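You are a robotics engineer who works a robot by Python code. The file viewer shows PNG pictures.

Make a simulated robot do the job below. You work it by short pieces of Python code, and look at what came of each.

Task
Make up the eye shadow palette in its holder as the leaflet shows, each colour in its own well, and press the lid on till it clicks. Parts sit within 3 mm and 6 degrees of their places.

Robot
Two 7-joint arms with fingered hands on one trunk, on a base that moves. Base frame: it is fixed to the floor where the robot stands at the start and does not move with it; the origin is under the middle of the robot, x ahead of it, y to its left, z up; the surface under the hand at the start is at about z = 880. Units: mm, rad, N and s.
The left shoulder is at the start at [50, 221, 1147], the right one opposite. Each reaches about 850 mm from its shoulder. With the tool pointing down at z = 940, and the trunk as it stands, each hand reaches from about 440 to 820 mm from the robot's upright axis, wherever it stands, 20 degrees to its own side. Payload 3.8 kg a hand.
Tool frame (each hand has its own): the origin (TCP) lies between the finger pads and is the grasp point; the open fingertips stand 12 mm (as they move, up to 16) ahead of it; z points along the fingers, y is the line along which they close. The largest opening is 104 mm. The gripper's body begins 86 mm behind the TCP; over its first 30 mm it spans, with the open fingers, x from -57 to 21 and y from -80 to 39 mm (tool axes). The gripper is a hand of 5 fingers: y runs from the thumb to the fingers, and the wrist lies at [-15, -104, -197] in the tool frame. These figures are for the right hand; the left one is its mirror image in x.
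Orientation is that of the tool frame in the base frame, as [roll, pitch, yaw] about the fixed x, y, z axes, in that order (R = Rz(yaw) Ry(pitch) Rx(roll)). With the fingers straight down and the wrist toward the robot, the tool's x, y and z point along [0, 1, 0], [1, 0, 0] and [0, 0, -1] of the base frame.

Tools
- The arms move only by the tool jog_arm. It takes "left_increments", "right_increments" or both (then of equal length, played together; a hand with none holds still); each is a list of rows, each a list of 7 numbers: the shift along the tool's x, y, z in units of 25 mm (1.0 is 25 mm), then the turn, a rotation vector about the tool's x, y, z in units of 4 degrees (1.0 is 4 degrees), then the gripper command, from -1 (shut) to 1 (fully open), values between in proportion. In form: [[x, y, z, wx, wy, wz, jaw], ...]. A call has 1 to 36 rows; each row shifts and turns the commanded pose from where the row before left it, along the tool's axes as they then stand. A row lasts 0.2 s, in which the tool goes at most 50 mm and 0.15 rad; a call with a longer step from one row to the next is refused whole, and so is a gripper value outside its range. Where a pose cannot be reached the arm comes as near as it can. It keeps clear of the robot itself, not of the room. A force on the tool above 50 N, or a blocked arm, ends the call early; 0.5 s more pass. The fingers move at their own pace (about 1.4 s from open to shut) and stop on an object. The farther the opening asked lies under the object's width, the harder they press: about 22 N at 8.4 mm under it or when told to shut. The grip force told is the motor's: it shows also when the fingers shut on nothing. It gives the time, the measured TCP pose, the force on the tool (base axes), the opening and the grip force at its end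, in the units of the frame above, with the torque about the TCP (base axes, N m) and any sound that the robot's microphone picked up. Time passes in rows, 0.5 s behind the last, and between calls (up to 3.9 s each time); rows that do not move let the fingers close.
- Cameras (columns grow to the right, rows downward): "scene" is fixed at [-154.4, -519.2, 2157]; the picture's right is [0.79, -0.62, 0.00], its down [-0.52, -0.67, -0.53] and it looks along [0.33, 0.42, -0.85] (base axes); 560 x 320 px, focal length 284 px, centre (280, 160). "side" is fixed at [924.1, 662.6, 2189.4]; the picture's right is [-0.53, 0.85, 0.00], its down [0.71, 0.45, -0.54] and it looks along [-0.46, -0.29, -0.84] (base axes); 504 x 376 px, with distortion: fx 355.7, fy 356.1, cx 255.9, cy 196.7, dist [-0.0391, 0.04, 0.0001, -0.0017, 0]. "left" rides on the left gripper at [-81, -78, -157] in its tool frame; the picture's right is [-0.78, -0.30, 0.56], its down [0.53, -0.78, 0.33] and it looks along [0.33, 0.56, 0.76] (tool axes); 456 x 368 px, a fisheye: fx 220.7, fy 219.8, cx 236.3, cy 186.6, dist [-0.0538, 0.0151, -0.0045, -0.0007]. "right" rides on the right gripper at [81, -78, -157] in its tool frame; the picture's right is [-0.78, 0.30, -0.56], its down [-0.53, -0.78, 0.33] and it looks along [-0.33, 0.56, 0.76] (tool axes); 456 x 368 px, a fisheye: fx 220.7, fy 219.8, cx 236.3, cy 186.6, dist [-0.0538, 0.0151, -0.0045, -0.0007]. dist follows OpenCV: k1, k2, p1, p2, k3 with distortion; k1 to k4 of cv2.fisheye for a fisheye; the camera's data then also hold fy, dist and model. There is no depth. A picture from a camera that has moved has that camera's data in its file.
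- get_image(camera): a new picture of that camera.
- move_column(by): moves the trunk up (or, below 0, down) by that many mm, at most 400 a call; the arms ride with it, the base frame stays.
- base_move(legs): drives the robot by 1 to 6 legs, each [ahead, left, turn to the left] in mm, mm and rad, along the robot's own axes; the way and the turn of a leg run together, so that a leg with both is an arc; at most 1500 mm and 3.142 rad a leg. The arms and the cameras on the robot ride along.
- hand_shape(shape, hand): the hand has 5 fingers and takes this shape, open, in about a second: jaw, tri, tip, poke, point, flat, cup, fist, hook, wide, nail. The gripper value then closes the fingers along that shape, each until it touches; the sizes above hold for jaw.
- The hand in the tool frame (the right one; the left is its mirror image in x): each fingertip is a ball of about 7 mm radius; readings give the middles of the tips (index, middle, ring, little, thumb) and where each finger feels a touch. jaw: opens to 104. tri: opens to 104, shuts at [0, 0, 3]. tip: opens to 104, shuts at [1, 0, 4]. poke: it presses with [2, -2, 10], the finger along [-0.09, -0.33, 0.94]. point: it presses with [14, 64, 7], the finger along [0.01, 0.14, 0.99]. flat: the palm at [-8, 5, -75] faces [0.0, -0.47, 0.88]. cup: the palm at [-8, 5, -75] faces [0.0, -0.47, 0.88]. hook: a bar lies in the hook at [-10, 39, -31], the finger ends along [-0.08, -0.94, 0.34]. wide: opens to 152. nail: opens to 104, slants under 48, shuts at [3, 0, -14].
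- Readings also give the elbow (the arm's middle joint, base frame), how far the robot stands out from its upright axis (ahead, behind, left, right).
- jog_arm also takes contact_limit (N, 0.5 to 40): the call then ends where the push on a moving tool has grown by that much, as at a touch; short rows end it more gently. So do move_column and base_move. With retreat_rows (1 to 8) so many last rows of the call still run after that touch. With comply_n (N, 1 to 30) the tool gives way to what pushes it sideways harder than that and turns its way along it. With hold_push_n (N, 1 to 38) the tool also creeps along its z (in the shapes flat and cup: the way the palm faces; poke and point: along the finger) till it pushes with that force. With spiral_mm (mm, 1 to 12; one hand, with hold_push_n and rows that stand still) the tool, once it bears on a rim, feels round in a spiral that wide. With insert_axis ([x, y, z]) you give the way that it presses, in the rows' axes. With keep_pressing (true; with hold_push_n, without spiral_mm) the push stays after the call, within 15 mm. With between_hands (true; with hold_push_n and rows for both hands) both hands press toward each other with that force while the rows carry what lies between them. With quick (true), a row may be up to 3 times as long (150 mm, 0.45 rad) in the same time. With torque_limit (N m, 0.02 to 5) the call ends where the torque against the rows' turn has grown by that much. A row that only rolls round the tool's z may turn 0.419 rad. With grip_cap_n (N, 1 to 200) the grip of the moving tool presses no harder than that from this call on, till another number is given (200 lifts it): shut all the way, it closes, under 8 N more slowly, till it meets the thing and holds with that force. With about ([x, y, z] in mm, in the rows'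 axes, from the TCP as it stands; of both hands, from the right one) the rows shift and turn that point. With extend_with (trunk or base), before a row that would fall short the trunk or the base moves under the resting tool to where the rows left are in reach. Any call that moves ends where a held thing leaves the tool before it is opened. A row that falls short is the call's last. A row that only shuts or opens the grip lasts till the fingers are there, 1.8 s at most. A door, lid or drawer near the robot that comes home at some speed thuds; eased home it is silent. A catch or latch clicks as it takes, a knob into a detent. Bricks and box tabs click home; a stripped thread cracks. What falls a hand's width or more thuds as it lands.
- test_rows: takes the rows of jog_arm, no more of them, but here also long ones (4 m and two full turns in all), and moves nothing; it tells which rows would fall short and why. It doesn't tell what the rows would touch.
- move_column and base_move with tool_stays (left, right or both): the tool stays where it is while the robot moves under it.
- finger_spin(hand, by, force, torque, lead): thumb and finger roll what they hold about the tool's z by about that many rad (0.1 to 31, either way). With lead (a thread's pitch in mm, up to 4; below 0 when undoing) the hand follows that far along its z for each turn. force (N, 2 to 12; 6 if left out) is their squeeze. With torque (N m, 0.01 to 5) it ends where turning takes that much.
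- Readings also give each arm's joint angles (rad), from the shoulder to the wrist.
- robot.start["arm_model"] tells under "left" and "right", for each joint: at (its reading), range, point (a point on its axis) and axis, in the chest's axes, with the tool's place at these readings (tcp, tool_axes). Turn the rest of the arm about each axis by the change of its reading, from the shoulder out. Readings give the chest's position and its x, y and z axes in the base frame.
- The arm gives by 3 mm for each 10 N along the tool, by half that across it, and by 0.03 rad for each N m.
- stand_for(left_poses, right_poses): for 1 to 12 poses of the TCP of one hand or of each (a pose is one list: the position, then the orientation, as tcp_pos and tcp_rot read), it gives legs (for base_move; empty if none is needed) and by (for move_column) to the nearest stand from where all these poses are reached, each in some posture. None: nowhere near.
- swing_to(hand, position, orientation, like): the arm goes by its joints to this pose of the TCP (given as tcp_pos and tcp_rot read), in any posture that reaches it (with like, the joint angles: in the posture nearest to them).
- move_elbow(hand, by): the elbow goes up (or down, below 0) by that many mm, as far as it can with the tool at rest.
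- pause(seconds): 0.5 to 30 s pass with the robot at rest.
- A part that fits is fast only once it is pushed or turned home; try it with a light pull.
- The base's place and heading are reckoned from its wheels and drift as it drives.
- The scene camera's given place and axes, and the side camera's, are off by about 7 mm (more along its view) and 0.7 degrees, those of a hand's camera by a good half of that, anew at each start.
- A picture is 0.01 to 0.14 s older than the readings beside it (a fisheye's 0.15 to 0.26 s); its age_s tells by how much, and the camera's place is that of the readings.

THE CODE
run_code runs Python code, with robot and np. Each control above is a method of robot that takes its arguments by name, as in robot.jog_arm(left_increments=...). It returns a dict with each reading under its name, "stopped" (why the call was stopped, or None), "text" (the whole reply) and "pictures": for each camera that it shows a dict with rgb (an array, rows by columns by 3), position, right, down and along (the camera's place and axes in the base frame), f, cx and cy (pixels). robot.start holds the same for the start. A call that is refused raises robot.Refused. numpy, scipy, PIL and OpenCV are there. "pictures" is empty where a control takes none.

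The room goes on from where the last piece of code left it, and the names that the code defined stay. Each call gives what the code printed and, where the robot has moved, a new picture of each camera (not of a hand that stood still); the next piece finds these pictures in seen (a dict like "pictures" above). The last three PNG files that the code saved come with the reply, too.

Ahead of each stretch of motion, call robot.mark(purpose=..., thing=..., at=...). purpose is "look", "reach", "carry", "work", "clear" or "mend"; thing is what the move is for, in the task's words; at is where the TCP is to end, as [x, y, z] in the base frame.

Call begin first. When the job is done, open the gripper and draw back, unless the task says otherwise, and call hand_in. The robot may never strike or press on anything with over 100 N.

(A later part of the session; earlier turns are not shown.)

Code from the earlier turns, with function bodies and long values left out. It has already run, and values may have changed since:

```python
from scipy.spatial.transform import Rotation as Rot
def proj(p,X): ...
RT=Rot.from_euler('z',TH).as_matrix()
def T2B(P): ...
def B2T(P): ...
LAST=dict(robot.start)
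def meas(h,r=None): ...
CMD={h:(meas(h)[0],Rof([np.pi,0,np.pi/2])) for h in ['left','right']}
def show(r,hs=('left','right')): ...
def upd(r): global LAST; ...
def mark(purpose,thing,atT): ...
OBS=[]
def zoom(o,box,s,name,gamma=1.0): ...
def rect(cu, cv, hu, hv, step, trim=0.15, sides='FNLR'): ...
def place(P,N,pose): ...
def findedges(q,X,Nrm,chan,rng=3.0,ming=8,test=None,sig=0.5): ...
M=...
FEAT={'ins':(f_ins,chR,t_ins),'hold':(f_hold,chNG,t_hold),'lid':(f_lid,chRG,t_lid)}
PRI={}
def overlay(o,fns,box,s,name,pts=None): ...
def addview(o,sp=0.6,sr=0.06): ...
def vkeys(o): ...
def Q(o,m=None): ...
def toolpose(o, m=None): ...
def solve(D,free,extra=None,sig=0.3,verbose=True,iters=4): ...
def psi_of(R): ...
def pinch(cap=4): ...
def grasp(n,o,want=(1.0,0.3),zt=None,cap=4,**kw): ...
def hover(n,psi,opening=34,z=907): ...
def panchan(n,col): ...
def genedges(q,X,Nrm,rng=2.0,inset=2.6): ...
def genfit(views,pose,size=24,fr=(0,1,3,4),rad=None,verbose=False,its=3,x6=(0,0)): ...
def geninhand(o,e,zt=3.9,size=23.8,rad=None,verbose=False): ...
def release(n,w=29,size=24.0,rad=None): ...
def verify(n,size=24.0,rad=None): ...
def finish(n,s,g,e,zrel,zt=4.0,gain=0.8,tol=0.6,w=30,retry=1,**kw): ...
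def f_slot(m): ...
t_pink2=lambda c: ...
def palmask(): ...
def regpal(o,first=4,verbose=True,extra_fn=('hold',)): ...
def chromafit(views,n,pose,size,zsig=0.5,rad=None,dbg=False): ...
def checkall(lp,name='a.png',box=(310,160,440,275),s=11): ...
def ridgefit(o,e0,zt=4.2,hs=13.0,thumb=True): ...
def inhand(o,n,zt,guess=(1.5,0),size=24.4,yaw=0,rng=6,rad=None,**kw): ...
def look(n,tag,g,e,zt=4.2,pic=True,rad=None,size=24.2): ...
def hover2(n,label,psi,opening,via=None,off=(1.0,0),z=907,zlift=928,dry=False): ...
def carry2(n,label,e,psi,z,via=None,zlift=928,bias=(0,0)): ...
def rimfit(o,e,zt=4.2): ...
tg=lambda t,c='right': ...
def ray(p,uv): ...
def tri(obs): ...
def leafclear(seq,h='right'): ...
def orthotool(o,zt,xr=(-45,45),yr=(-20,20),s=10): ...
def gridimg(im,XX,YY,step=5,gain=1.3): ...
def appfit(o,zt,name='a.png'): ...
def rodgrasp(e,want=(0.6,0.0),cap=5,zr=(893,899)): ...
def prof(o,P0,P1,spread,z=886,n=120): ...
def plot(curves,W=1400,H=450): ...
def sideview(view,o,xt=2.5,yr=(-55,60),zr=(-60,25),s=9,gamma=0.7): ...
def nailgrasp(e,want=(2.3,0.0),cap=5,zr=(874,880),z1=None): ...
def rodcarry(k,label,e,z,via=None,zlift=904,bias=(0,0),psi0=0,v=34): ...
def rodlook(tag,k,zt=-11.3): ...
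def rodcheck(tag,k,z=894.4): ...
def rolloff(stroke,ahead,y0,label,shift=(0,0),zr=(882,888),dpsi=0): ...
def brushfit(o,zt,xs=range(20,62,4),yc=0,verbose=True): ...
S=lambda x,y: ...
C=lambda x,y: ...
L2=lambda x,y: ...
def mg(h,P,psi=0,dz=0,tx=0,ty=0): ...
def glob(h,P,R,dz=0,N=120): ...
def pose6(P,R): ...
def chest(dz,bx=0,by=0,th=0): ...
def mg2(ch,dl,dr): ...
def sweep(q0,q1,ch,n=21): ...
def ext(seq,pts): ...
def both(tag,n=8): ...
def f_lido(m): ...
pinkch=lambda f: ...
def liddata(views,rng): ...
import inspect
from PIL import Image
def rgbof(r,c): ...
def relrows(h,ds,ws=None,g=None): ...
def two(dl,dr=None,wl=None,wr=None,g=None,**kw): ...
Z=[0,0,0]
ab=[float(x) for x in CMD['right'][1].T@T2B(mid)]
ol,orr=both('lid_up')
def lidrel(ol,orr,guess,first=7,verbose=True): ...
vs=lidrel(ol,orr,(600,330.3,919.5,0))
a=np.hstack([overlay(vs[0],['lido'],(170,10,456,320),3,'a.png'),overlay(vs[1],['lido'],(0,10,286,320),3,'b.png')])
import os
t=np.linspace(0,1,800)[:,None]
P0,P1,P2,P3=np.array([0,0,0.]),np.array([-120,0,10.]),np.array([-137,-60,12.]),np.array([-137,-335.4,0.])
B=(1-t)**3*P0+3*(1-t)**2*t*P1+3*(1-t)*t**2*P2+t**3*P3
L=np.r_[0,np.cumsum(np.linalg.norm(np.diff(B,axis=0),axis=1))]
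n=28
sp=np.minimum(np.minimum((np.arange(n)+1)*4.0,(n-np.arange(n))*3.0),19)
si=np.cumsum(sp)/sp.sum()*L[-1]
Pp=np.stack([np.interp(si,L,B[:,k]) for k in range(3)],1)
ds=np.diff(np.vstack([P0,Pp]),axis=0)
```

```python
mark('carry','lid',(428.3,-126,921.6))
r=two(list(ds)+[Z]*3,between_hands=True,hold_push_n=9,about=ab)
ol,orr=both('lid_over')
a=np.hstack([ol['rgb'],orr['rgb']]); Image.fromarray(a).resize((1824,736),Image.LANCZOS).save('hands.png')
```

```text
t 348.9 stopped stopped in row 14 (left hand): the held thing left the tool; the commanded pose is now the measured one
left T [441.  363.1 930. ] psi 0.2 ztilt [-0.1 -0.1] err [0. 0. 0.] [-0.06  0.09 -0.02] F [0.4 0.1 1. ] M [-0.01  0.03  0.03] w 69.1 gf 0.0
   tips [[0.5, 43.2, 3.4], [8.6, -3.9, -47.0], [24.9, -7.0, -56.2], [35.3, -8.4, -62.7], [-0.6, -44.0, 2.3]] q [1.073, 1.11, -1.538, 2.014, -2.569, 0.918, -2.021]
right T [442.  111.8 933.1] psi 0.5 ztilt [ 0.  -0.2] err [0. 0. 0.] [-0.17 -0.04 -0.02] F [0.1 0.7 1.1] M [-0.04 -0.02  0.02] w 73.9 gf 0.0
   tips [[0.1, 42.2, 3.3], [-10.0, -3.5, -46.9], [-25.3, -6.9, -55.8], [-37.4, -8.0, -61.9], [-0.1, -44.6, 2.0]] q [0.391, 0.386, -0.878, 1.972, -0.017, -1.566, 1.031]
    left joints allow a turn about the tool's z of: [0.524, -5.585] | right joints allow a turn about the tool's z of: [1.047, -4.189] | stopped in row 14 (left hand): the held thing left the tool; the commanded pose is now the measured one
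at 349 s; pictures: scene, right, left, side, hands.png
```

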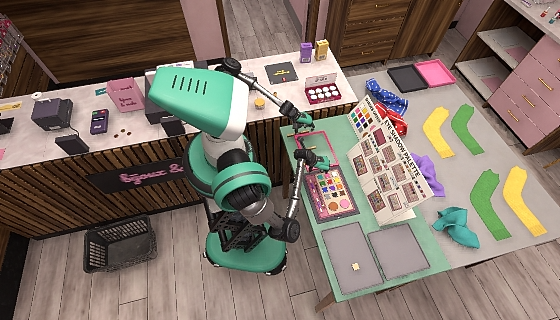

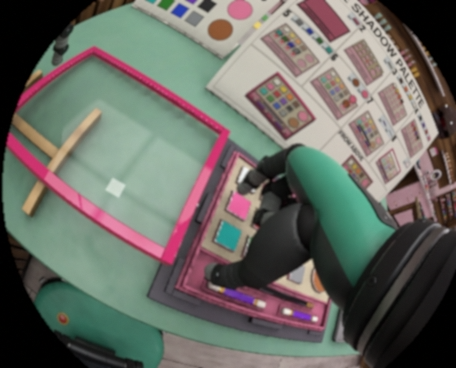

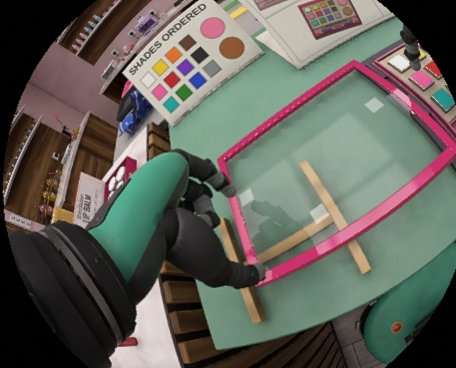

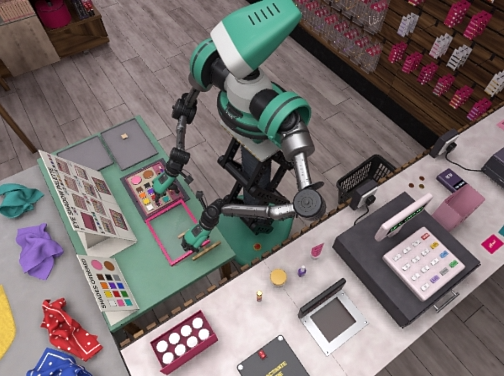

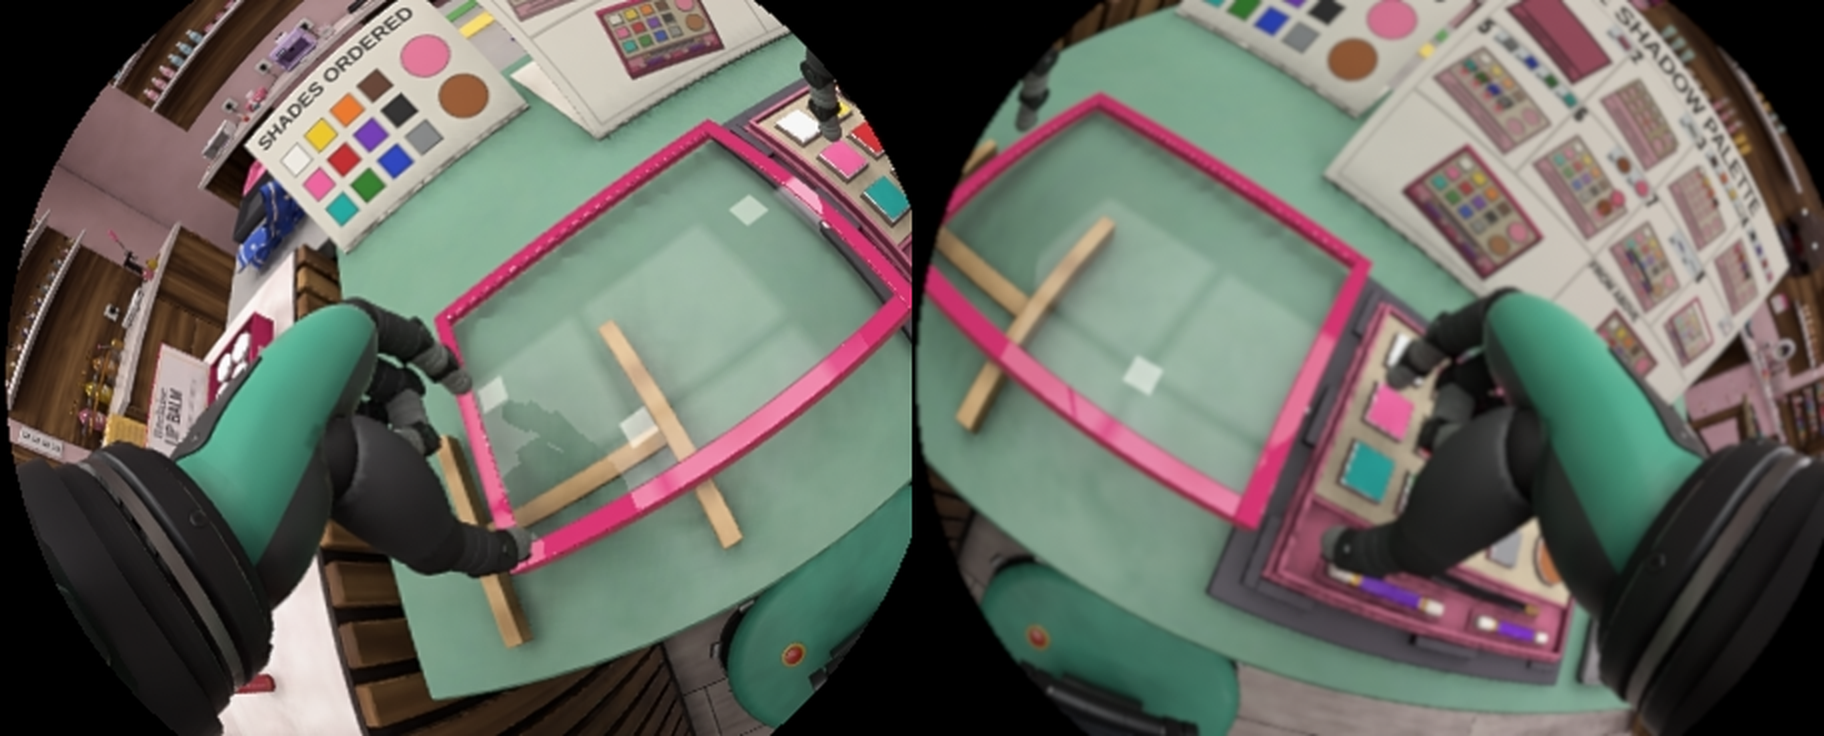

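```python
print(LAST['text'][-600:])
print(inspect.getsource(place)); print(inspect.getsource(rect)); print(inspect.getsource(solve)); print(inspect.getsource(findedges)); print(FEAT['lido'])
print({k:(round(v,2)) for k,v in M.items() if not k.startswith('v') or not k[1].isdigit()})
print(list(FEAT))
zoom(ol,(190,40,456,340),4,'zl.png'); zoom(orr,(0,30,340,350),4,'zr.png')
```

```text
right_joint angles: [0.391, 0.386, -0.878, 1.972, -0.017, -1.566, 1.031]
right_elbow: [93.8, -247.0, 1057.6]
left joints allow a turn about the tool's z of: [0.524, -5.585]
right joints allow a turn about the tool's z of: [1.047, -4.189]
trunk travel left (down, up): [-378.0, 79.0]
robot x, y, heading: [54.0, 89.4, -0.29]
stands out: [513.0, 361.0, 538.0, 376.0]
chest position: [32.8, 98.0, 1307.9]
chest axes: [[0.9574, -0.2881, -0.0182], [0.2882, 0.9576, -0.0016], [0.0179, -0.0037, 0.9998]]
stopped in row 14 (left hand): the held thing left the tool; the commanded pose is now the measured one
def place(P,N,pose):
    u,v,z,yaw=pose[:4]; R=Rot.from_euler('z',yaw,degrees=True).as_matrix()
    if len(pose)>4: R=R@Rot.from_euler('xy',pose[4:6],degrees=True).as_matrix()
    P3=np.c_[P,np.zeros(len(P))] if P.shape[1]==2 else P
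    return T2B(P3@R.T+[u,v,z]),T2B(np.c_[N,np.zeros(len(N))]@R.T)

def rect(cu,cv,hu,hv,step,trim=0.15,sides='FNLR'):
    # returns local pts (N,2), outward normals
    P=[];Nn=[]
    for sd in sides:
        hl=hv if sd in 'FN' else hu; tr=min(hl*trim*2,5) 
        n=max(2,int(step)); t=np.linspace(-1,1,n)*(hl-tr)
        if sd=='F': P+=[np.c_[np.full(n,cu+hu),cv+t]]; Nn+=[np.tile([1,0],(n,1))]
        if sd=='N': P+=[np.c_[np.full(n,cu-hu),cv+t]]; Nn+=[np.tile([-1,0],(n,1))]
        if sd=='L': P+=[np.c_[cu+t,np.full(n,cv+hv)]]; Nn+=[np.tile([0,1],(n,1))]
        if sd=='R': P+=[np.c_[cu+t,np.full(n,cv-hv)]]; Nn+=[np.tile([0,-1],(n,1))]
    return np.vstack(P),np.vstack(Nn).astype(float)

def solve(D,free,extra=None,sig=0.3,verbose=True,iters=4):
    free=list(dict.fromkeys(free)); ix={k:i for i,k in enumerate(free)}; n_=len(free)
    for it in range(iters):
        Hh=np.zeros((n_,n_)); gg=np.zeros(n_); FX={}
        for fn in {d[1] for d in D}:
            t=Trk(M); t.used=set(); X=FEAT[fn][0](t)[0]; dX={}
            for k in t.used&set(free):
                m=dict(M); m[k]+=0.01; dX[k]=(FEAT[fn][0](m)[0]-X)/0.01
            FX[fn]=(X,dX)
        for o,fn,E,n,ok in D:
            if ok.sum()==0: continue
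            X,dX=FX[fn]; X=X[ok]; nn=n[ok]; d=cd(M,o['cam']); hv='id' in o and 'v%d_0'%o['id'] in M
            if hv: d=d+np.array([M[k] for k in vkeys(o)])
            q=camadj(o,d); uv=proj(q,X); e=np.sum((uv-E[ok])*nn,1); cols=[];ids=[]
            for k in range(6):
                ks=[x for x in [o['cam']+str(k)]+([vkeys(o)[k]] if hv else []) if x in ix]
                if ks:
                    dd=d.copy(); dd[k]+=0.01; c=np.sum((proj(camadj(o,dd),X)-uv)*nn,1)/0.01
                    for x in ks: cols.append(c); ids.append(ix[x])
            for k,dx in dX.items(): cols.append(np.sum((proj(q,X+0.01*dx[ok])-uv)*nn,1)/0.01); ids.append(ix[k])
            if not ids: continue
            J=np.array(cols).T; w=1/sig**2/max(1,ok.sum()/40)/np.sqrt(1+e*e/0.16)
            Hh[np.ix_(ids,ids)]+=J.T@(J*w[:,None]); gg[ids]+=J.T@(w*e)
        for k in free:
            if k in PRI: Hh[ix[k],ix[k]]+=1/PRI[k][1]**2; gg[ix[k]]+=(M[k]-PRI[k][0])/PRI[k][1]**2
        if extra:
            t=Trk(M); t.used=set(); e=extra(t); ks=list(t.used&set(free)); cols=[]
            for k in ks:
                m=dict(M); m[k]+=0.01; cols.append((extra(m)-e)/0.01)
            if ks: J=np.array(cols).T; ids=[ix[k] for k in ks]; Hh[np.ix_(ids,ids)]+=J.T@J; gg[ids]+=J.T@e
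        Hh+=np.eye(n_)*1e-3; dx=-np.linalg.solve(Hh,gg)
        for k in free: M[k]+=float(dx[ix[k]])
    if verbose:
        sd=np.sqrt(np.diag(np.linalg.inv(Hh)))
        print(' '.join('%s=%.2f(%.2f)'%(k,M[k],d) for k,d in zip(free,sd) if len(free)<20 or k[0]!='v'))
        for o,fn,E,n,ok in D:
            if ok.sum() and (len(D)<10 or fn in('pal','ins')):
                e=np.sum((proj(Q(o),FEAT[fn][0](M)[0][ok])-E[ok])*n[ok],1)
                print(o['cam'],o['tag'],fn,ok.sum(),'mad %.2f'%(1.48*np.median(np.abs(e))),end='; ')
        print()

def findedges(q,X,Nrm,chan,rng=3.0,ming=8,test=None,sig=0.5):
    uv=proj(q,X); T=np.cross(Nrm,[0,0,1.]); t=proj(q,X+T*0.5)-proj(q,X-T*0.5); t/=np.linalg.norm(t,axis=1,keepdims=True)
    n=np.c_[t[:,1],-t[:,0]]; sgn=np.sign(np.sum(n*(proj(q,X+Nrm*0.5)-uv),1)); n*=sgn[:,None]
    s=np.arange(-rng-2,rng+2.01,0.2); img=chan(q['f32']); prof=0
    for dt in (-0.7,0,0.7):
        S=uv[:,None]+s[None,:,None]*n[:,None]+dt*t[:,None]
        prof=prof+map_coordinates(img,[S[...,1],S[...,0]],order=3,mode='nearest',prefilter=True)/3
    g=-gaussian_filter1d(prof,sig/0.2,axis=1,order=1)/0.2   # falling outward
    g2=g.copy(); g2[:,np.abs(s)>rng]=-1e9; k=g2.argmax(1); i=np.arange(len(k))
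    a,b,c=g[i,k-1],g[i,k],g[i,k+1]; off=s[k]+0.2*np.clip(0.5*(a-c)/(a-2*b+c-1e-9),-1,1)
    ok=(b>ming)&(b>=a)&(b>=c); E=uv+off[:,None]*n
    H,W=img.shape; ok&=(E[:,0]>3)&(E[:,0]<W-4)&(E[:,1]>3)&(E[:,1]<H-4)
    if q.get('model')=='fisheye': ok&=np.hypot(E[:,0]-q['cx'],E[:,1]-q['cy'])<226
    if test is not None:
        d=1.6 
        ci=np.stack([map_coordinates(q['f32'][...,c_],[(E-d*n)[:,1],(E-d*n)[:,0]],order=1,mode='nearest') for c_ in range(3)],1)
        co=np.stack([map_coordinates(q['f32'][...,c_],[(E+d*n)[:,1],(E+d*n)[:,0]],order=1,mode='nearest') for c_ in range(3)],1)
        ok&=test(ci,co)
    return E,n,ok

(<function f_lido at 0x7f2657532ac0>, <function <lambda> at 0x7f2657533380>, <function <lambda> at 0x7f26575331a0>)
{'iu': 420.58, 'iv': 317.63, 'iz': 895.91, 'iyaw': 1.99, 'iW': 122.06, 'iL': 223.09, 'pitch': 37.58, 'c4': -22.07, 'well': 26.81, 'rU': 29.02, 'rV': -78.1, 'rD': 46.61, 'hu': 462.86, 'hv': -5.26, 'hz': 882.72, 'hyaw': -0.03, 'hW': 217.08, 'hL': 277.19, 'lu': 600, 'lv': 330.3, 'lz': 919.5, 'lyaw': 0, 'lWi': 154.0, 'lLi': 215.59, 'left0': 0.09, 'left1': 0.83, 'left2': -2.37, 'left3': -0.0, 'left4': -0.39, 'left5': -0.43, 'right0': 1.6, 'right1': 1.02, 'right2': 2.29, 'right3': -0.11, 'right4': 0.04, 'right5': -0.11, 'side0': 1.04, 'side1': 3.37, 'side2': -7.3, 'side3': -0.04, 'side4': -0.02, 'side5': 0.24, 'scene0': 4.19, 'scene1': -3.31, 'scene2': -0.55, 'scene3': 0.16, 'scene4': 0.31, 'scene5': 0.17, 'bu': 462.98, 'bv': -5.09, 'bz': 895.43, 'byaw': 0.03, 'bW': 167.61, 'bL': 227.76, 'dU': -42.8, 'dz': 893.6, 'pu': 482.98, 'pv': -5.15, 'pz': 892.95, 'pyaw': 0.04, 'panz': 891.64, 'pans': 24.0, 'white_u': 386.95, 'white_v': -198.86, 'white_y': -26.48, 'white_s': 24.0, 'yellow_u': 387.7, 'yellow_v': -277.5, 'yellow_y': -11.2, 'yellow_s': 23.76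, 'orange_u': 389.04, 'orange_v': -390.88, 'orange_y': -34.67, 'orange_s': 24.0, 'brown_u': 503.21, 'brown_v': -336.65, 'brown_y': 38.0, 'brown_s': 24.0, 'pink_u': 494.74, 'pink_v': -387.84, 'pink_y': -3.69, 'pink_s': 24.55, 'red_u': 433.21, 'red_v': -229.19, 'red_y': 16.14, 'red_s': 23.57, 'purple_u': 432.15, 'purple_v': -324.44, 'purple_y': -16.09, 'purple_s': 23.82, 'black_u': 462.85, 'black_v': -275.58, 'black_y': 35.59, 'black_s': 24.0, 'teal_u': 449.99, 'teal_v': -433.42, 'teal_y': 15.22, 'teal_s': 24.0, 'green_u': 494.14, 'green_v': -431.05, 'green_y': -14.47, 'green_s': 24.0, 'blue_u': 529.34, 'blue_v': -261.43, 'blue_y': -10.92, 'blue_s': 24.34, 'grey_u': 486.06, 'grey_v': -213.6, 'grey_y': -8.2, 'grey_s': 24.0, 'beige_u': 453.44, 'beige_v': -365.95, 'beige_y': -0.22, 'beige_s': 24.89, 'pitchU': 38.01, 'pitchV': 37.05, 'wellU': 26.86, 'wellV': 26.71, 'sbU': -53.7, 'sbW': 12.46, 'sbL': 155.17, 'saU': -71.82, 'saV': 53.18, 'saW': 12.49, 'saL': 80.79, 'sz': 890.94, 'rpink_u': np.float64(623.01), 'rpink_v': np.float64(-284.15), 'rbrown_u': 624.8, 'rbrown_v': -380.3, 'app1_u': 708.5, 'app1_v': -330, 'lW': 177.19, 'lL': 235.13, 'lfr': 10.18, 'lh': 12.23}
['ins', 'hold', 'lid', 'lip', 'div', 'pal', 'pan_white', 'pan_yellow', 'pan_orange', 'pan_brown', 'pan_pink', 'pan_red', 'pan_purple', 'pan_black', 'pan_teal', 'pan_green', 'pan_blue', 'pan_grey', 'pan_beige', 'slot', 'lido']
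at 349 s; pictures: zl.png, zr.png
```

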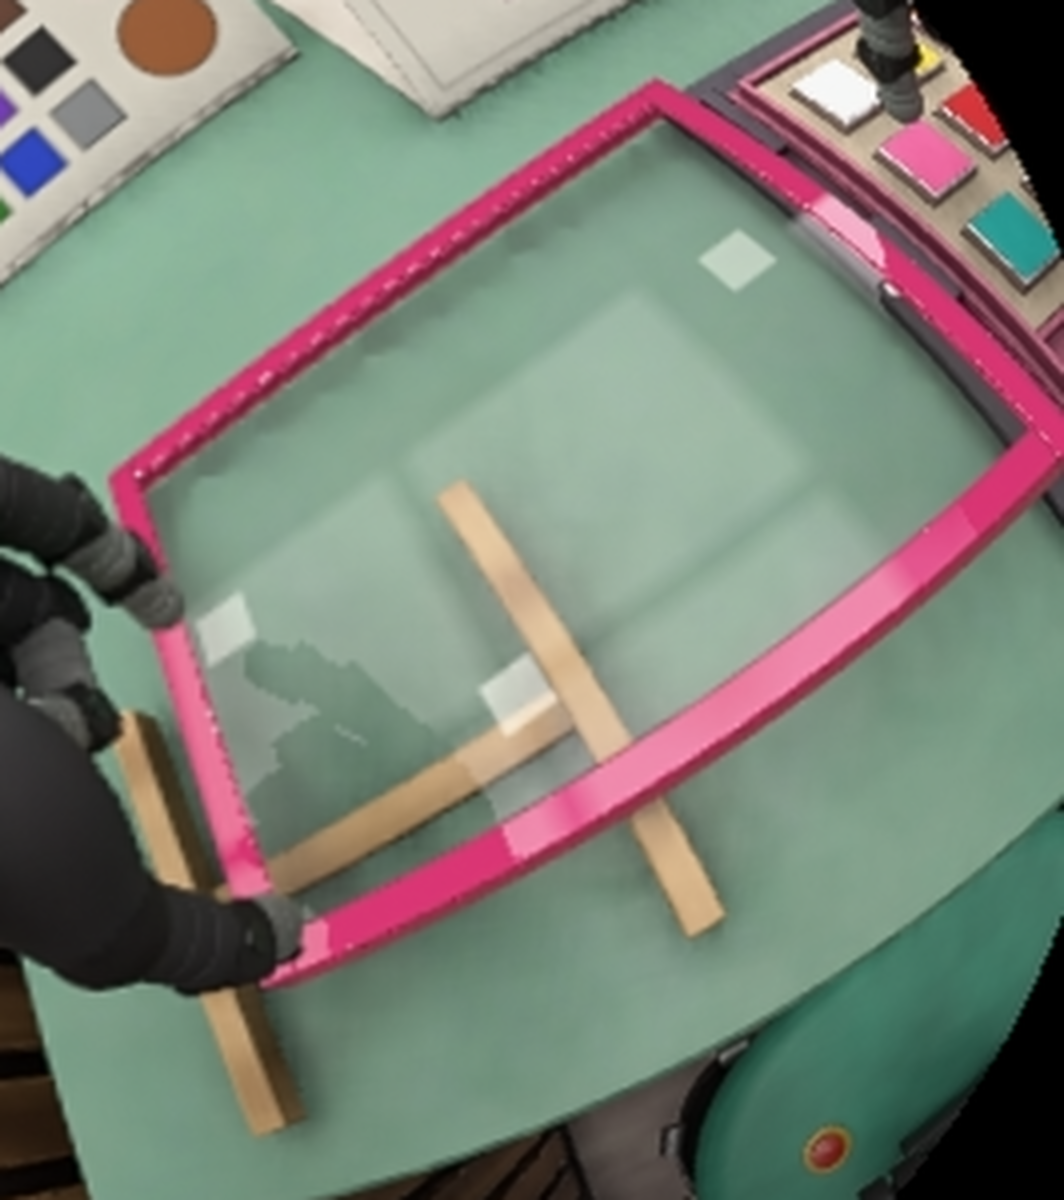

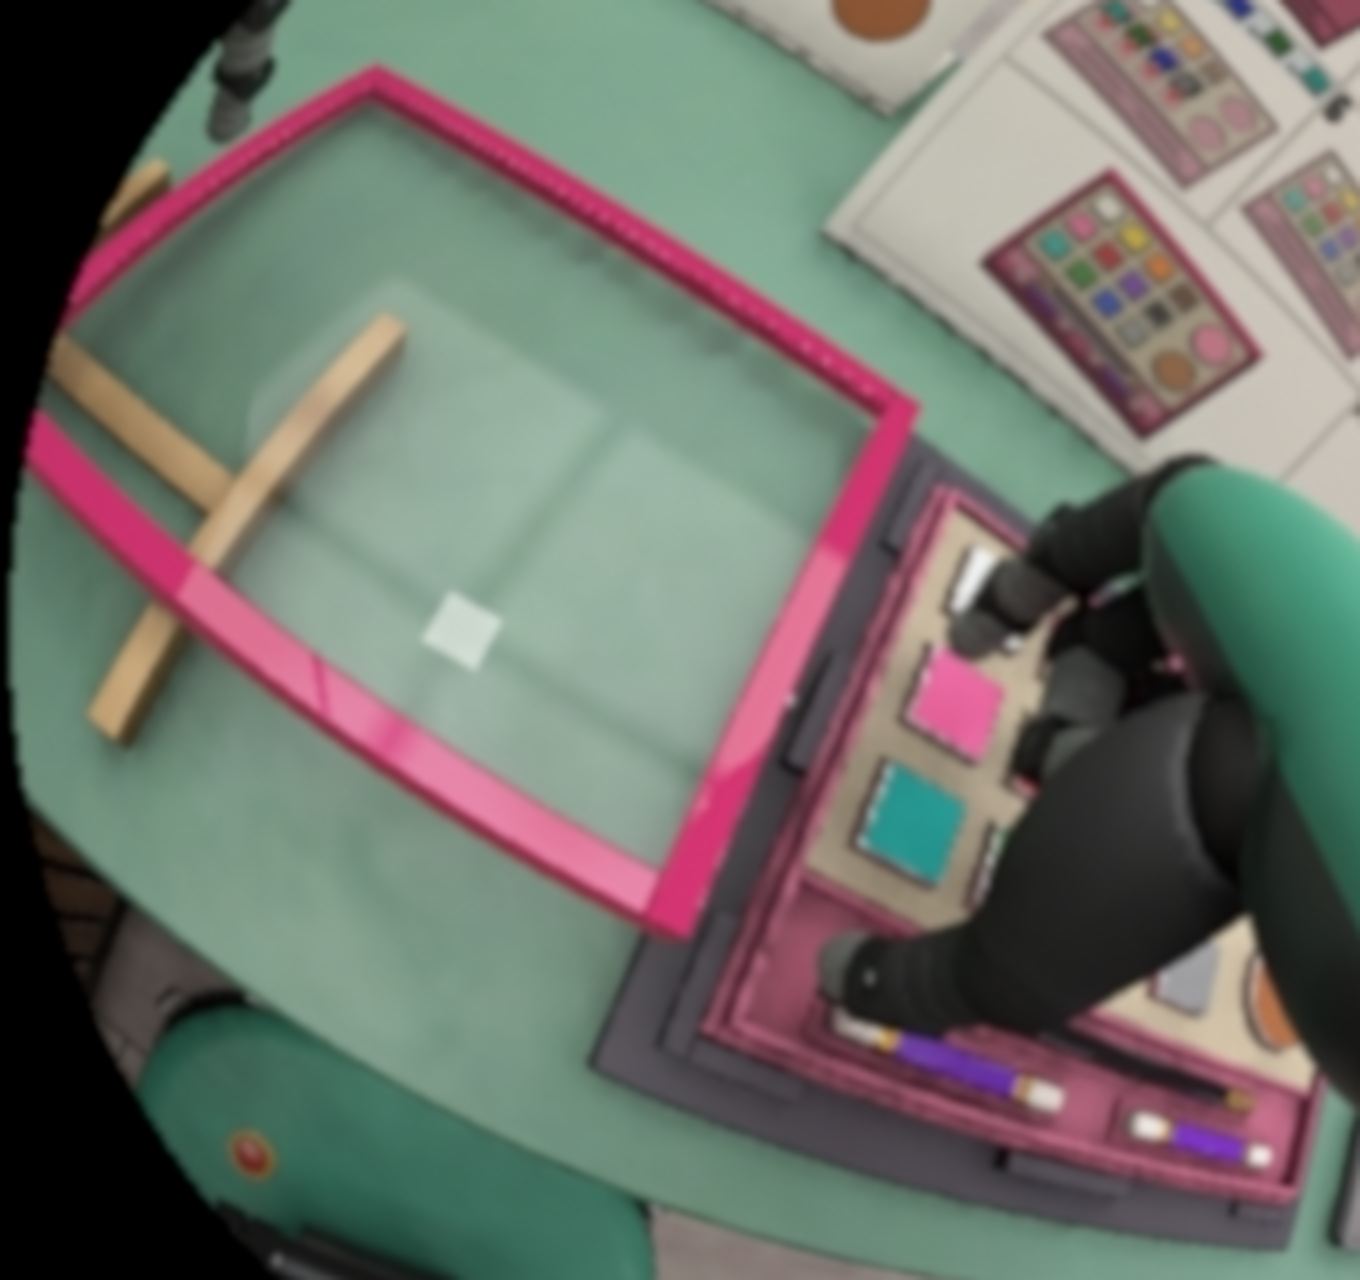

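```python
M.update(lrx=0.0,lry=0.0)
def lidR(m): return Rot.from_euler('z',m['lyaw'],degrees=True).as_matrix()@Rot.from_euler('xy',[m['lrx'],m['lry']],degrees=True).as_matrix()
def f_lido(m):
    pose=[m['lu'],m['lv'],m['lz'],m['lyaw'],m['lrx'],m['lry']]
    P,N=rect(0,0,m['lW']/2,m['lL']/2,30,sides='FLR'); X1,N1=place(P,N,pose)
    P,N=rect(0,0,m['lW']/2,m['lL']/2,30,sides='N'); X2,N2=place(np.c_[P,np.full(len(P),-m['lh'])],N,pose)
    P,N=rect(0,0,m['lW']/2-m['lfr'],m['lL']/2-m['lfr'],30,sides='N'); X3,N3=place(P,-N,pose)
    return np.vstack([X1,X2,X3]),np.vstack([N1,N2,N3])
FEAT['lido']=(f_lido,)+tuple(FEAT['lido'][1:])
def lidpts(P,m=None):
    m=m or M; return np.array(P,float)@lidR(m).T+[m['lu'],m['lv'],m['lz']]
LK=['lu','lv','lz','lyaw','lrx','lry']
for k in LK: PRI.pop(k,None)
# register right view on the palette
for f in (9,5,3): regpal(orr,f,verbose=(f==3))
p,R=toolpose(orr); print('right cam TCP',B2T(p),psi_of(R),'reading',B2T(orr['tcp'][0]))
# corners picked by eye (zoomed pictures)
cl={'FL':(190+108/4,40+478/4),'FR':(190+657/4,40+78/4)}
cr={'FL':(377/4,30+66/4),'FR':(920/4,30+403/4),'NR':(690/4,30+935/4)}
from scipy.optimize import least_squares
def resid(x):
    m=dict(M); m.update(zip(LK,x)); e=[]
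    C={'FL':(M['lW']/2,M['lL']/2,0),'FR':(M['lW']/2,-M['lL']/2,0),'NR':(-M['lW']/2,-M['lL']/2,0),'NL':(-M['lW']/2,M['lL']/2,0)}
    for o,c in ((ol,cl),(orr,cr)):
        for k,uv in c.items(): e+=list(proj(Q(o),T2B(lidpts([C[k]],m)))[0]-np.array(uv)+0.5)
    return np.array(e)
s=least_squares(resid,[490,245,900,0,0,0]); print(s.x,np.round(s.fun,1)); M.update(zip(LK,s.x))
for it,rng in enumerate([6,4,2,2]):
    D=liddata([ol,orr],rng); solve(D,LK+vkeys(ol),verbose=it==3,sig=0.3,iters=3)
p,R=toolpose(ol); print('left cam TCP',B2T(p),psi_of(R),'reading',B2T(ol['tcp'][0]))
hw,hl=M['lW']/2,M['lL']/2
for nme,c in dict(FL=(hw,hl),FR=(hw,-hl),NR=(-hw,-hl),NL=(-hw,hl)).items(): print(nme,lidpts([c+(0,),c+(-M['lh'],)]).round(1).tolist())
a=np.hstack([overlay(ol,['lido','hold','lip'],(170,10,456,350),3,'a.png'),overlay(orr,['lido','hold','lip'],(0,10,346,350),3,'b.png')]); Image.fromarray(a).save('ab.png'); os.remove('a.png'); os.remove('b.png')
```

```text
v242_0=6.34(0.82) v242_1=9.30(0.67) v242_2=4.89(0.22) v242_3=0.34(0.12) v242_4=0.11(0.18) v242_5=0.46(0.04)
right lid_over hold 45 mad 0.08; 
right cam TCP [440.89  99.86 929.1 ] 0.14521666953455967 reading [442.02 111.76 933.1 ]
[476.73 249.08 895.92   3.27   0.77   0.64] [ 4.6 -3.8  3.4 -2.2 -4.7 -2.5 -3.6 -2.  -0.2 -1.6]
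lu=477.33(0.13) lv=248.36(0.29) lz=902.10(0.35) lyaw=0.27(0.09) lrx=-1.67(0.13) lry=3.94(0.17) v241_0=5.18(1.08) v241_1=-2.95(1.11) v241_2=-2.29(0.73) v241_3=0.36(0.22) v241_4=0.10(0.22) v241_5=0.14(0.12)
left lid_over lido 75 mad 0.09; right lid_over lido 84 mad 0.07; 
left cam TCP [440.87 356.35 929.82] 0.08562727600456992 reading [441.01 363.1  930.  ]
FL [[564.9, 366.3, 892.6], [564.1, 365.9, 880.4]]
FR [[566.5, 131.3, 899.4], [565.7, 130.9, 887.2]]
NR [[389.7, 130.4, 911.6], [388.9, 130.1, 899.4]]
NL [[388.2, 365.5, 904.8], [387.3, 365.1, 892.6]]
at 349 s; pictures: ab.png
```

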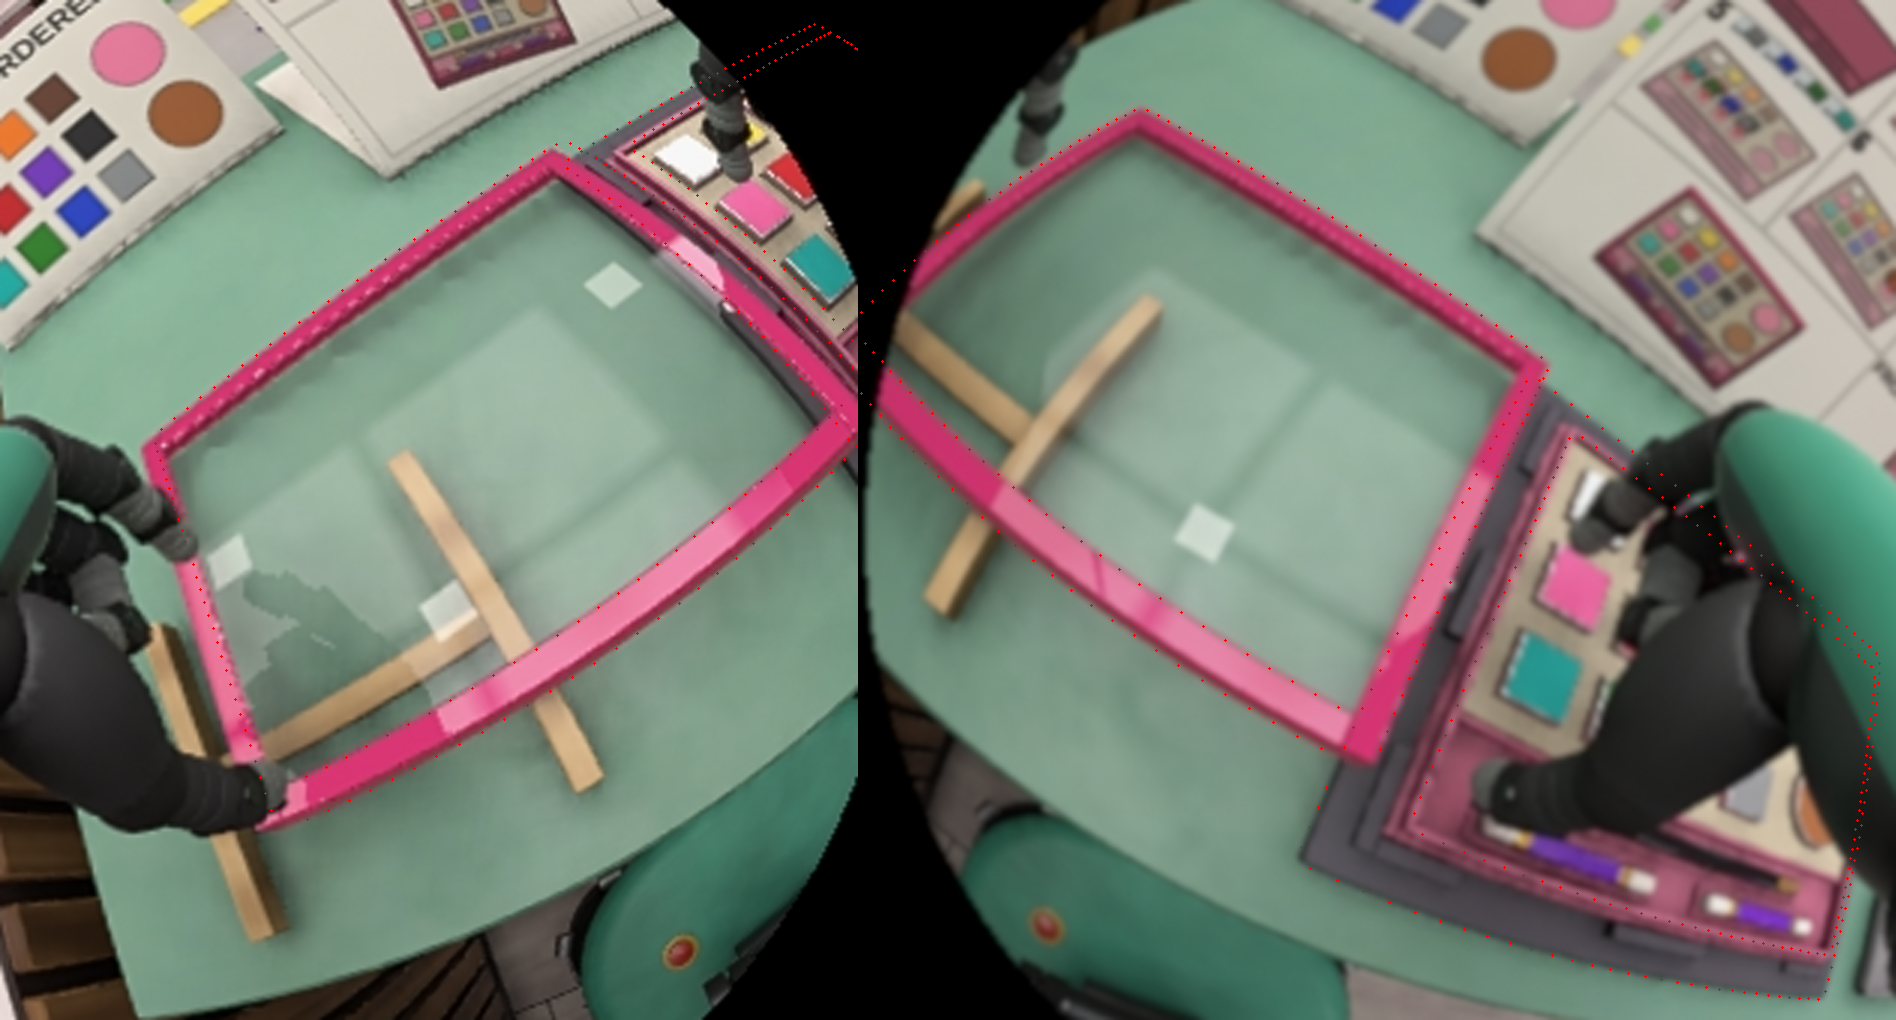

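```python
r=robot.get_image(camera='right'); print(r['text'][:1500]); print([k for k in r])
ol2,or2=both('lid_fell')
for a_,b_ in ((ol,ol2),(orr,or2)): print(B2T(a_['position']),B2T(b_['position']),np.abs(a_['f32']-b_['f32']).mean())
for f in (9,5,3): regpal(or2,f,verbose=(f==3))
p,R=toolpose(or2); print('right cam TCP',B2T(p),psi_of(R),'reading',B2T(or2['tcp'][0]))
for it,rng in enumerate([9,6,4,2,2]):
    D=liddata([ol2,or2],rng); solve(D,LK+vkeys(ol2),verbose=it==4,sig=0.3,iters=3)
p,R=toolpose(ol2); print('left cam TCP',B2T(p),psi_of(R),'reading',B2T(ol2['tcp'][0]))
def corners():
    hw,hl=M['lW']/2,M['lL']/2
    for nme,c in dict(FL=(hw,hl),FR=(hw,-hl),NR=(-hw,-hl),NL=(-hw,hl)).items(): print(nme,lidpts([c+(0,),c+(-M['lh'],)]).round(1).tolist())
corners()
def ab2(l,r,fns=('lido','hold','lip'),bl=(170,10,456,350),br=(0,10,346,350),s=3):
    a=np.hstack([overlay(l,list(fns),bl,s,'a.png'),overlay(r,list(fns),br,s,'b.png')]); Image.fromarray(a).save('ab.png'); os.remove('a.png'); os.remove('b.png')
ab2(ol2,or2)
```

```text
taken
['stopped', 'text', 'taken', 'pictures']
[ 363.66  279.72 1087.6 ] [ 363.66  279.72 1087.6 ] 5.0625033
[ 364.05  191.95 1088.5 ] [ 364.05  191.95 1088.5 ] 0.7535847
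v244_0=0.74(1.97) v244_1=4.13(1.62) v244_2=2.61(0.66) v244_3=-0.04(0.16) v244_4=0.38(0.21) v244_5=0.00(0.14)
right lid_fell hold 42 mad 0.13; 
right cam TCP [441.18 106.22 929.81] 0.19032249529351936 reading [442.02 111.76 933.1 ]
lu=477.45(0.13) lv=254.35(0.29) lz=900.88(0.35) lyaw=0.31(0.09) lrx=-2.16(0.13) lry=4.11(0.16) v243_0=-5.83(1.02) v243_1=3.56(0.89) v243_2=3.21(0.59) v243_3=-0.09(0.19) v243_4=0.32(0.21) v243_5=0.04(0.12)
left lid_fell lido 92 mad 0.19; right lid_fell lido 84 mad 0.10; 
left cam TCP [440.46 370.27 928.84] 0.33896899403863145 reading [441.01 363.1  930.  ]
FL [[564.9, 372.3, 890.1], [564.0, 371.8, 877.9]]
FR [[566.8, 137.3, 899.0], [565.9, 136.9, 886.8]]
NR [[390.0, 136.4, 911.7], [389.2, 135.9, 899.5]]
NL [[388.1, 371.4, 902.8], [387.3, 370.9, 890.6]]
at 349 s; pictures: ab.png
```

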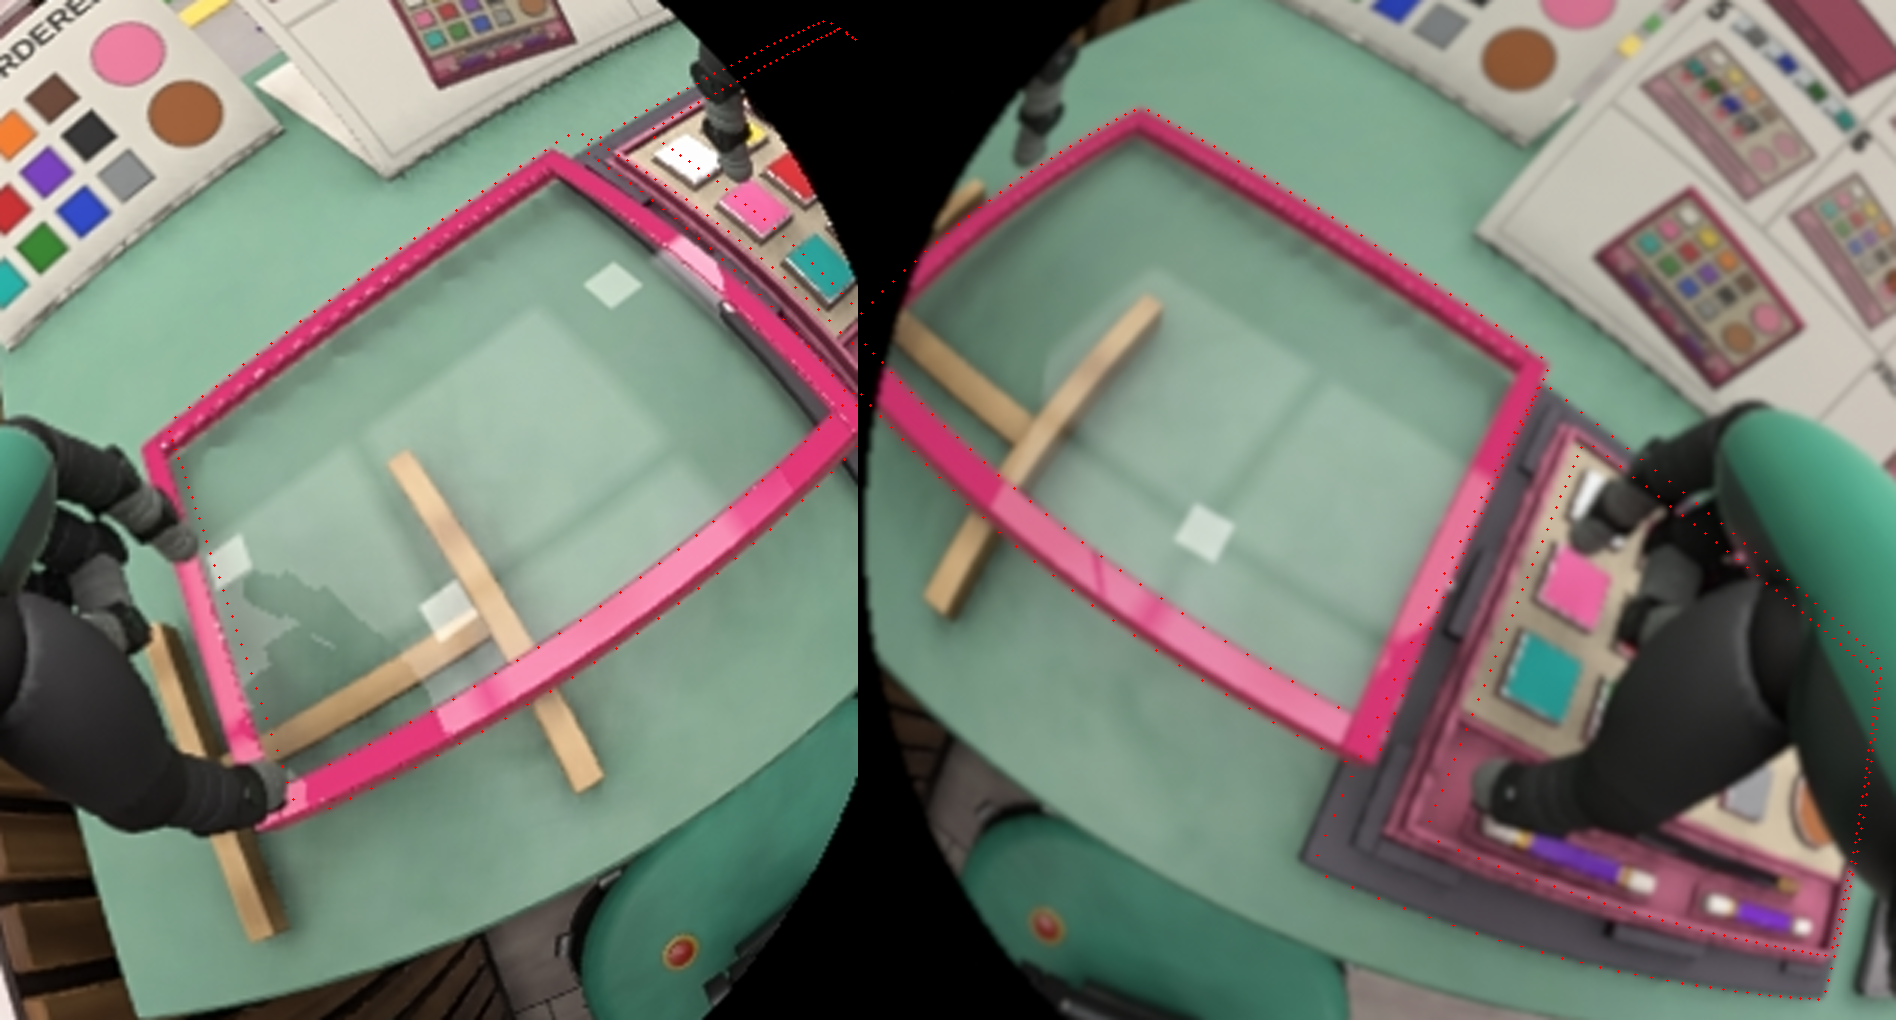

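```python
r=upd(robot.pause(seconds=1.0)); show(r)
for h in ('left','right'): CMD[h]=(meas(h)[0],CMD[h][1])
ol2,or2=both('lid_fell')
print(np.abs(ol['f32']-ol2['f32']).mean(),np.abs(orr['f32']-or2['f32']).mean())
a=np.hstack([ol2['rgb'],or2['rgb']]); Image.fromarray(a).resize((1824,736),Image.LANCZOS).save('hands.png')
```

```text
t 349.9 stopped None
left T [441.3 360.6 930.5] psi 0.4 ztilt [-0.1  0.1] err [ 0.3 -2.5  0.5] [0.06 0.09 0.09] F [-0.4  0.5  0.5] M [-0.01 -0.01 -0.02] w 69.1 gf 0.0
   tips [[0.5, 43.2, 3.4], [8.6, -3.9, -47.0], [24.9, -7.0, -56.2], [35.3, -8.4, -62.7], [-0.6, -44.0, 2.3]] q [1.072, 1.108, -1.538, 2.012, -2.571, 0.918, -2.021]
right T [441.8 109.9 931.3] psi 0.5 ztilt [ 0.1 -0.1] err [-0.2 -1.8 -1.8] [-0.06 -0.09 -0.02] F [-0.   0.5  0.1] M [0.01 0.   0.02] w 73.9 gf 0.0
   tips [[0.1, 42.2, 3.3], [-10.0, -3.5, -46.9], [-25.3, -6.9, -55.8], [-37.4, -8.0, -61.9], [-0.1, -44.6, 2.0]] q [0.389, 0.387, -0.88, 1.974, -0.017, -1.564, 1.031]
    left_mean force: [0.12, 0.14, 0.22] | right_mean force: [-0.21, 0.16, 0.06]
12.437758 10.608739
at 350 s; pictures: scene, side, hands.png
```

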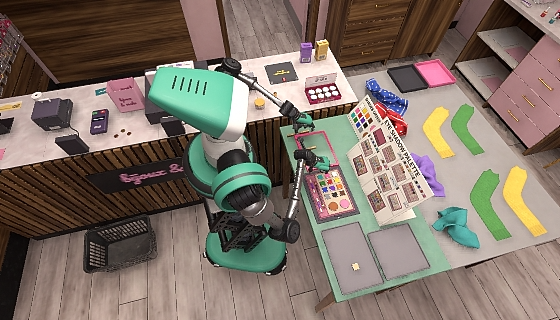

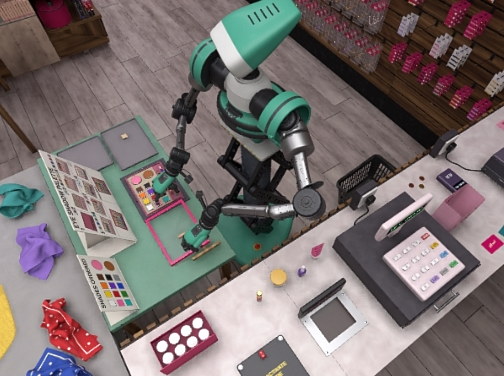

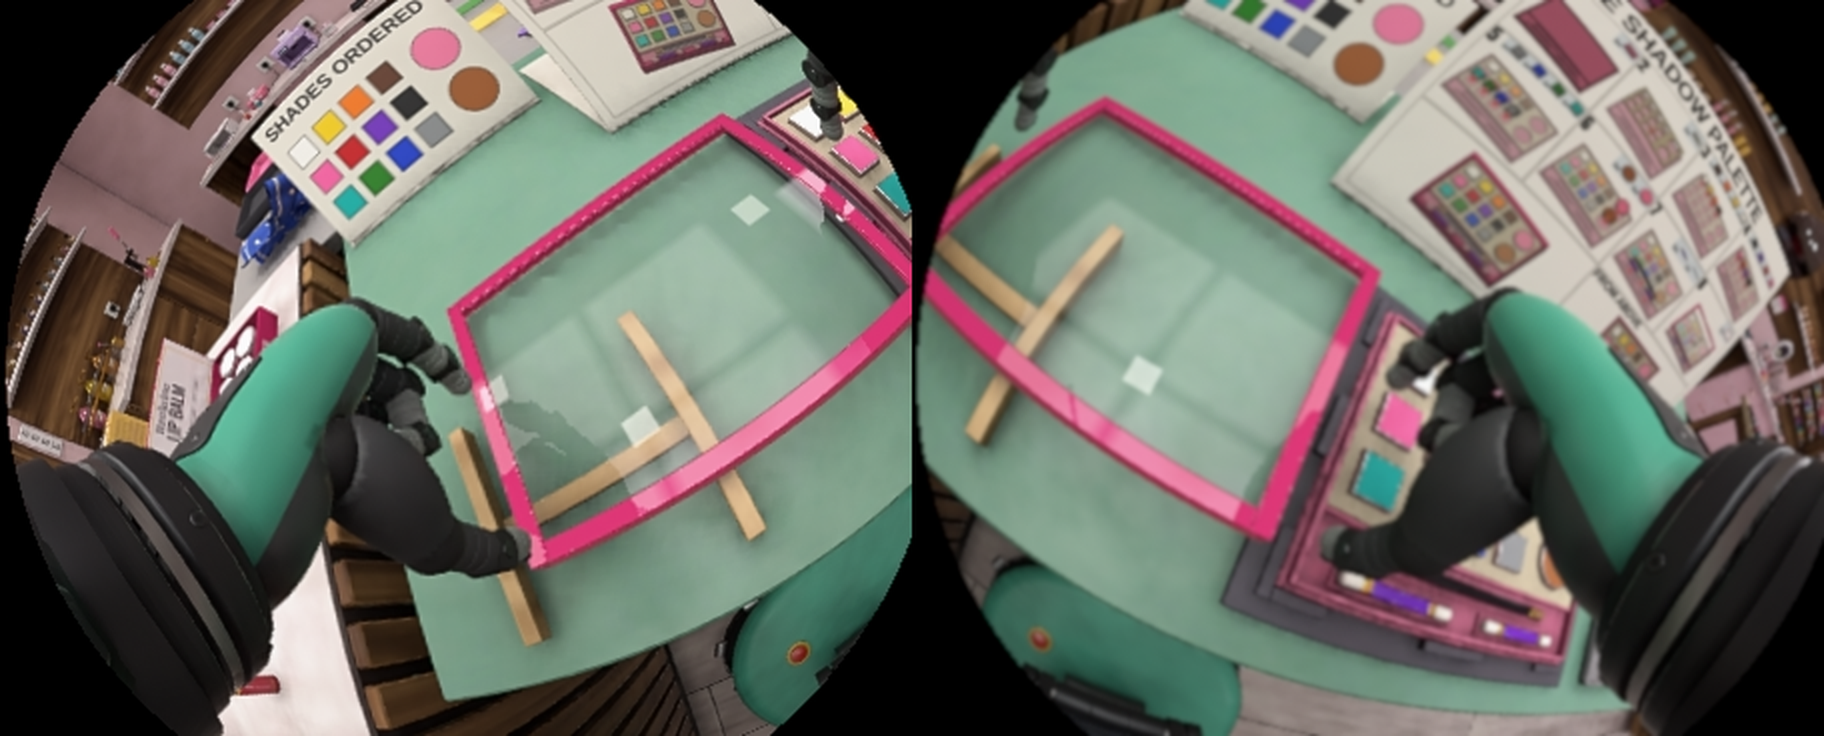

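```python
for f in (9,5,3): regpal(or2,f,verbose=(f==3))
p,R=toolpose(or2); print('right cam TCP',B2T(p),psi_of(R),'reading',B2T(or2['tcp'][0]))
M.update(lu=477.3,lv=248.4,lz=902.1,lyaw=0.27,lrx=-1.67,lry=3.94)
# left: register on holder and lip as far as seen
M[vkeys(ol2)[0]]=2.0
for it,rng in enumerate([5,4,3,2,2]):
    D=liddata([ol2,or2],rng); solve(D,LK+vkeys(ol2),verbose=it==4,sig=0.3,iters=3)
p,R=toolpose(ol2); print('left cam TCP',B2T(p),psi_of(R),'reading',B2T(ol2['tcp'][0]))
corners(); ab2(ol2,or2)
zoom(ol2,(190,120,456,340),5,'zl.png'); zoom(or2,(0,60,130,240),6,'zr.png')
```

```text
v246_0=5.34(0.90) v246_1=11.15(0.66) v246_2=6.12(0.23) v246_3=1.05(0.12) v246_4=0.44(0.19) v246_5=0.87(0.05)
right lid_fell hold 39 mad 0.09; 
right cam TCP [441.42  97.61 927.8 ] 0.0813161310973208 reading [441.85 109.94 931.3 ]
lu=476.88(0.16) lv=238.31(0.41) lz=902.52(0.41) lyaw=0.27(0.09) lrx=-1.12(0.14) lry=3.09(0.19) v245_0=9.18(0.94) v245_1=-6.91(1.14) v245_2=-3.78(0.76) v245_3=0.54(0.23) v245_4=-0.35(0.20) v245_5=0.12(0.12)
left lid_fell lido 103 mad 0.15; right lid_fell lido 82 mad 0.06; 
left cam TCP [442.26 349.75 931.33] 0.050870293598825694 reading [441.34 360.63 930.5 ]
FL [[564.7, 356.3, 895.5], [564.0, 356.0, 883.2]]
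FR [[566.0, 121.2, 900.0], [565.4, 120.9, 887.8]]
NR [[389.1, 120.3, 909.6], [388.4, 120.1, 897.4]]
NL [[387.7, 355.4, 905.0], [387.1, 355.2, 892.8]]
at 350 s; pictures: ab.png, zl.png, zr.png
```

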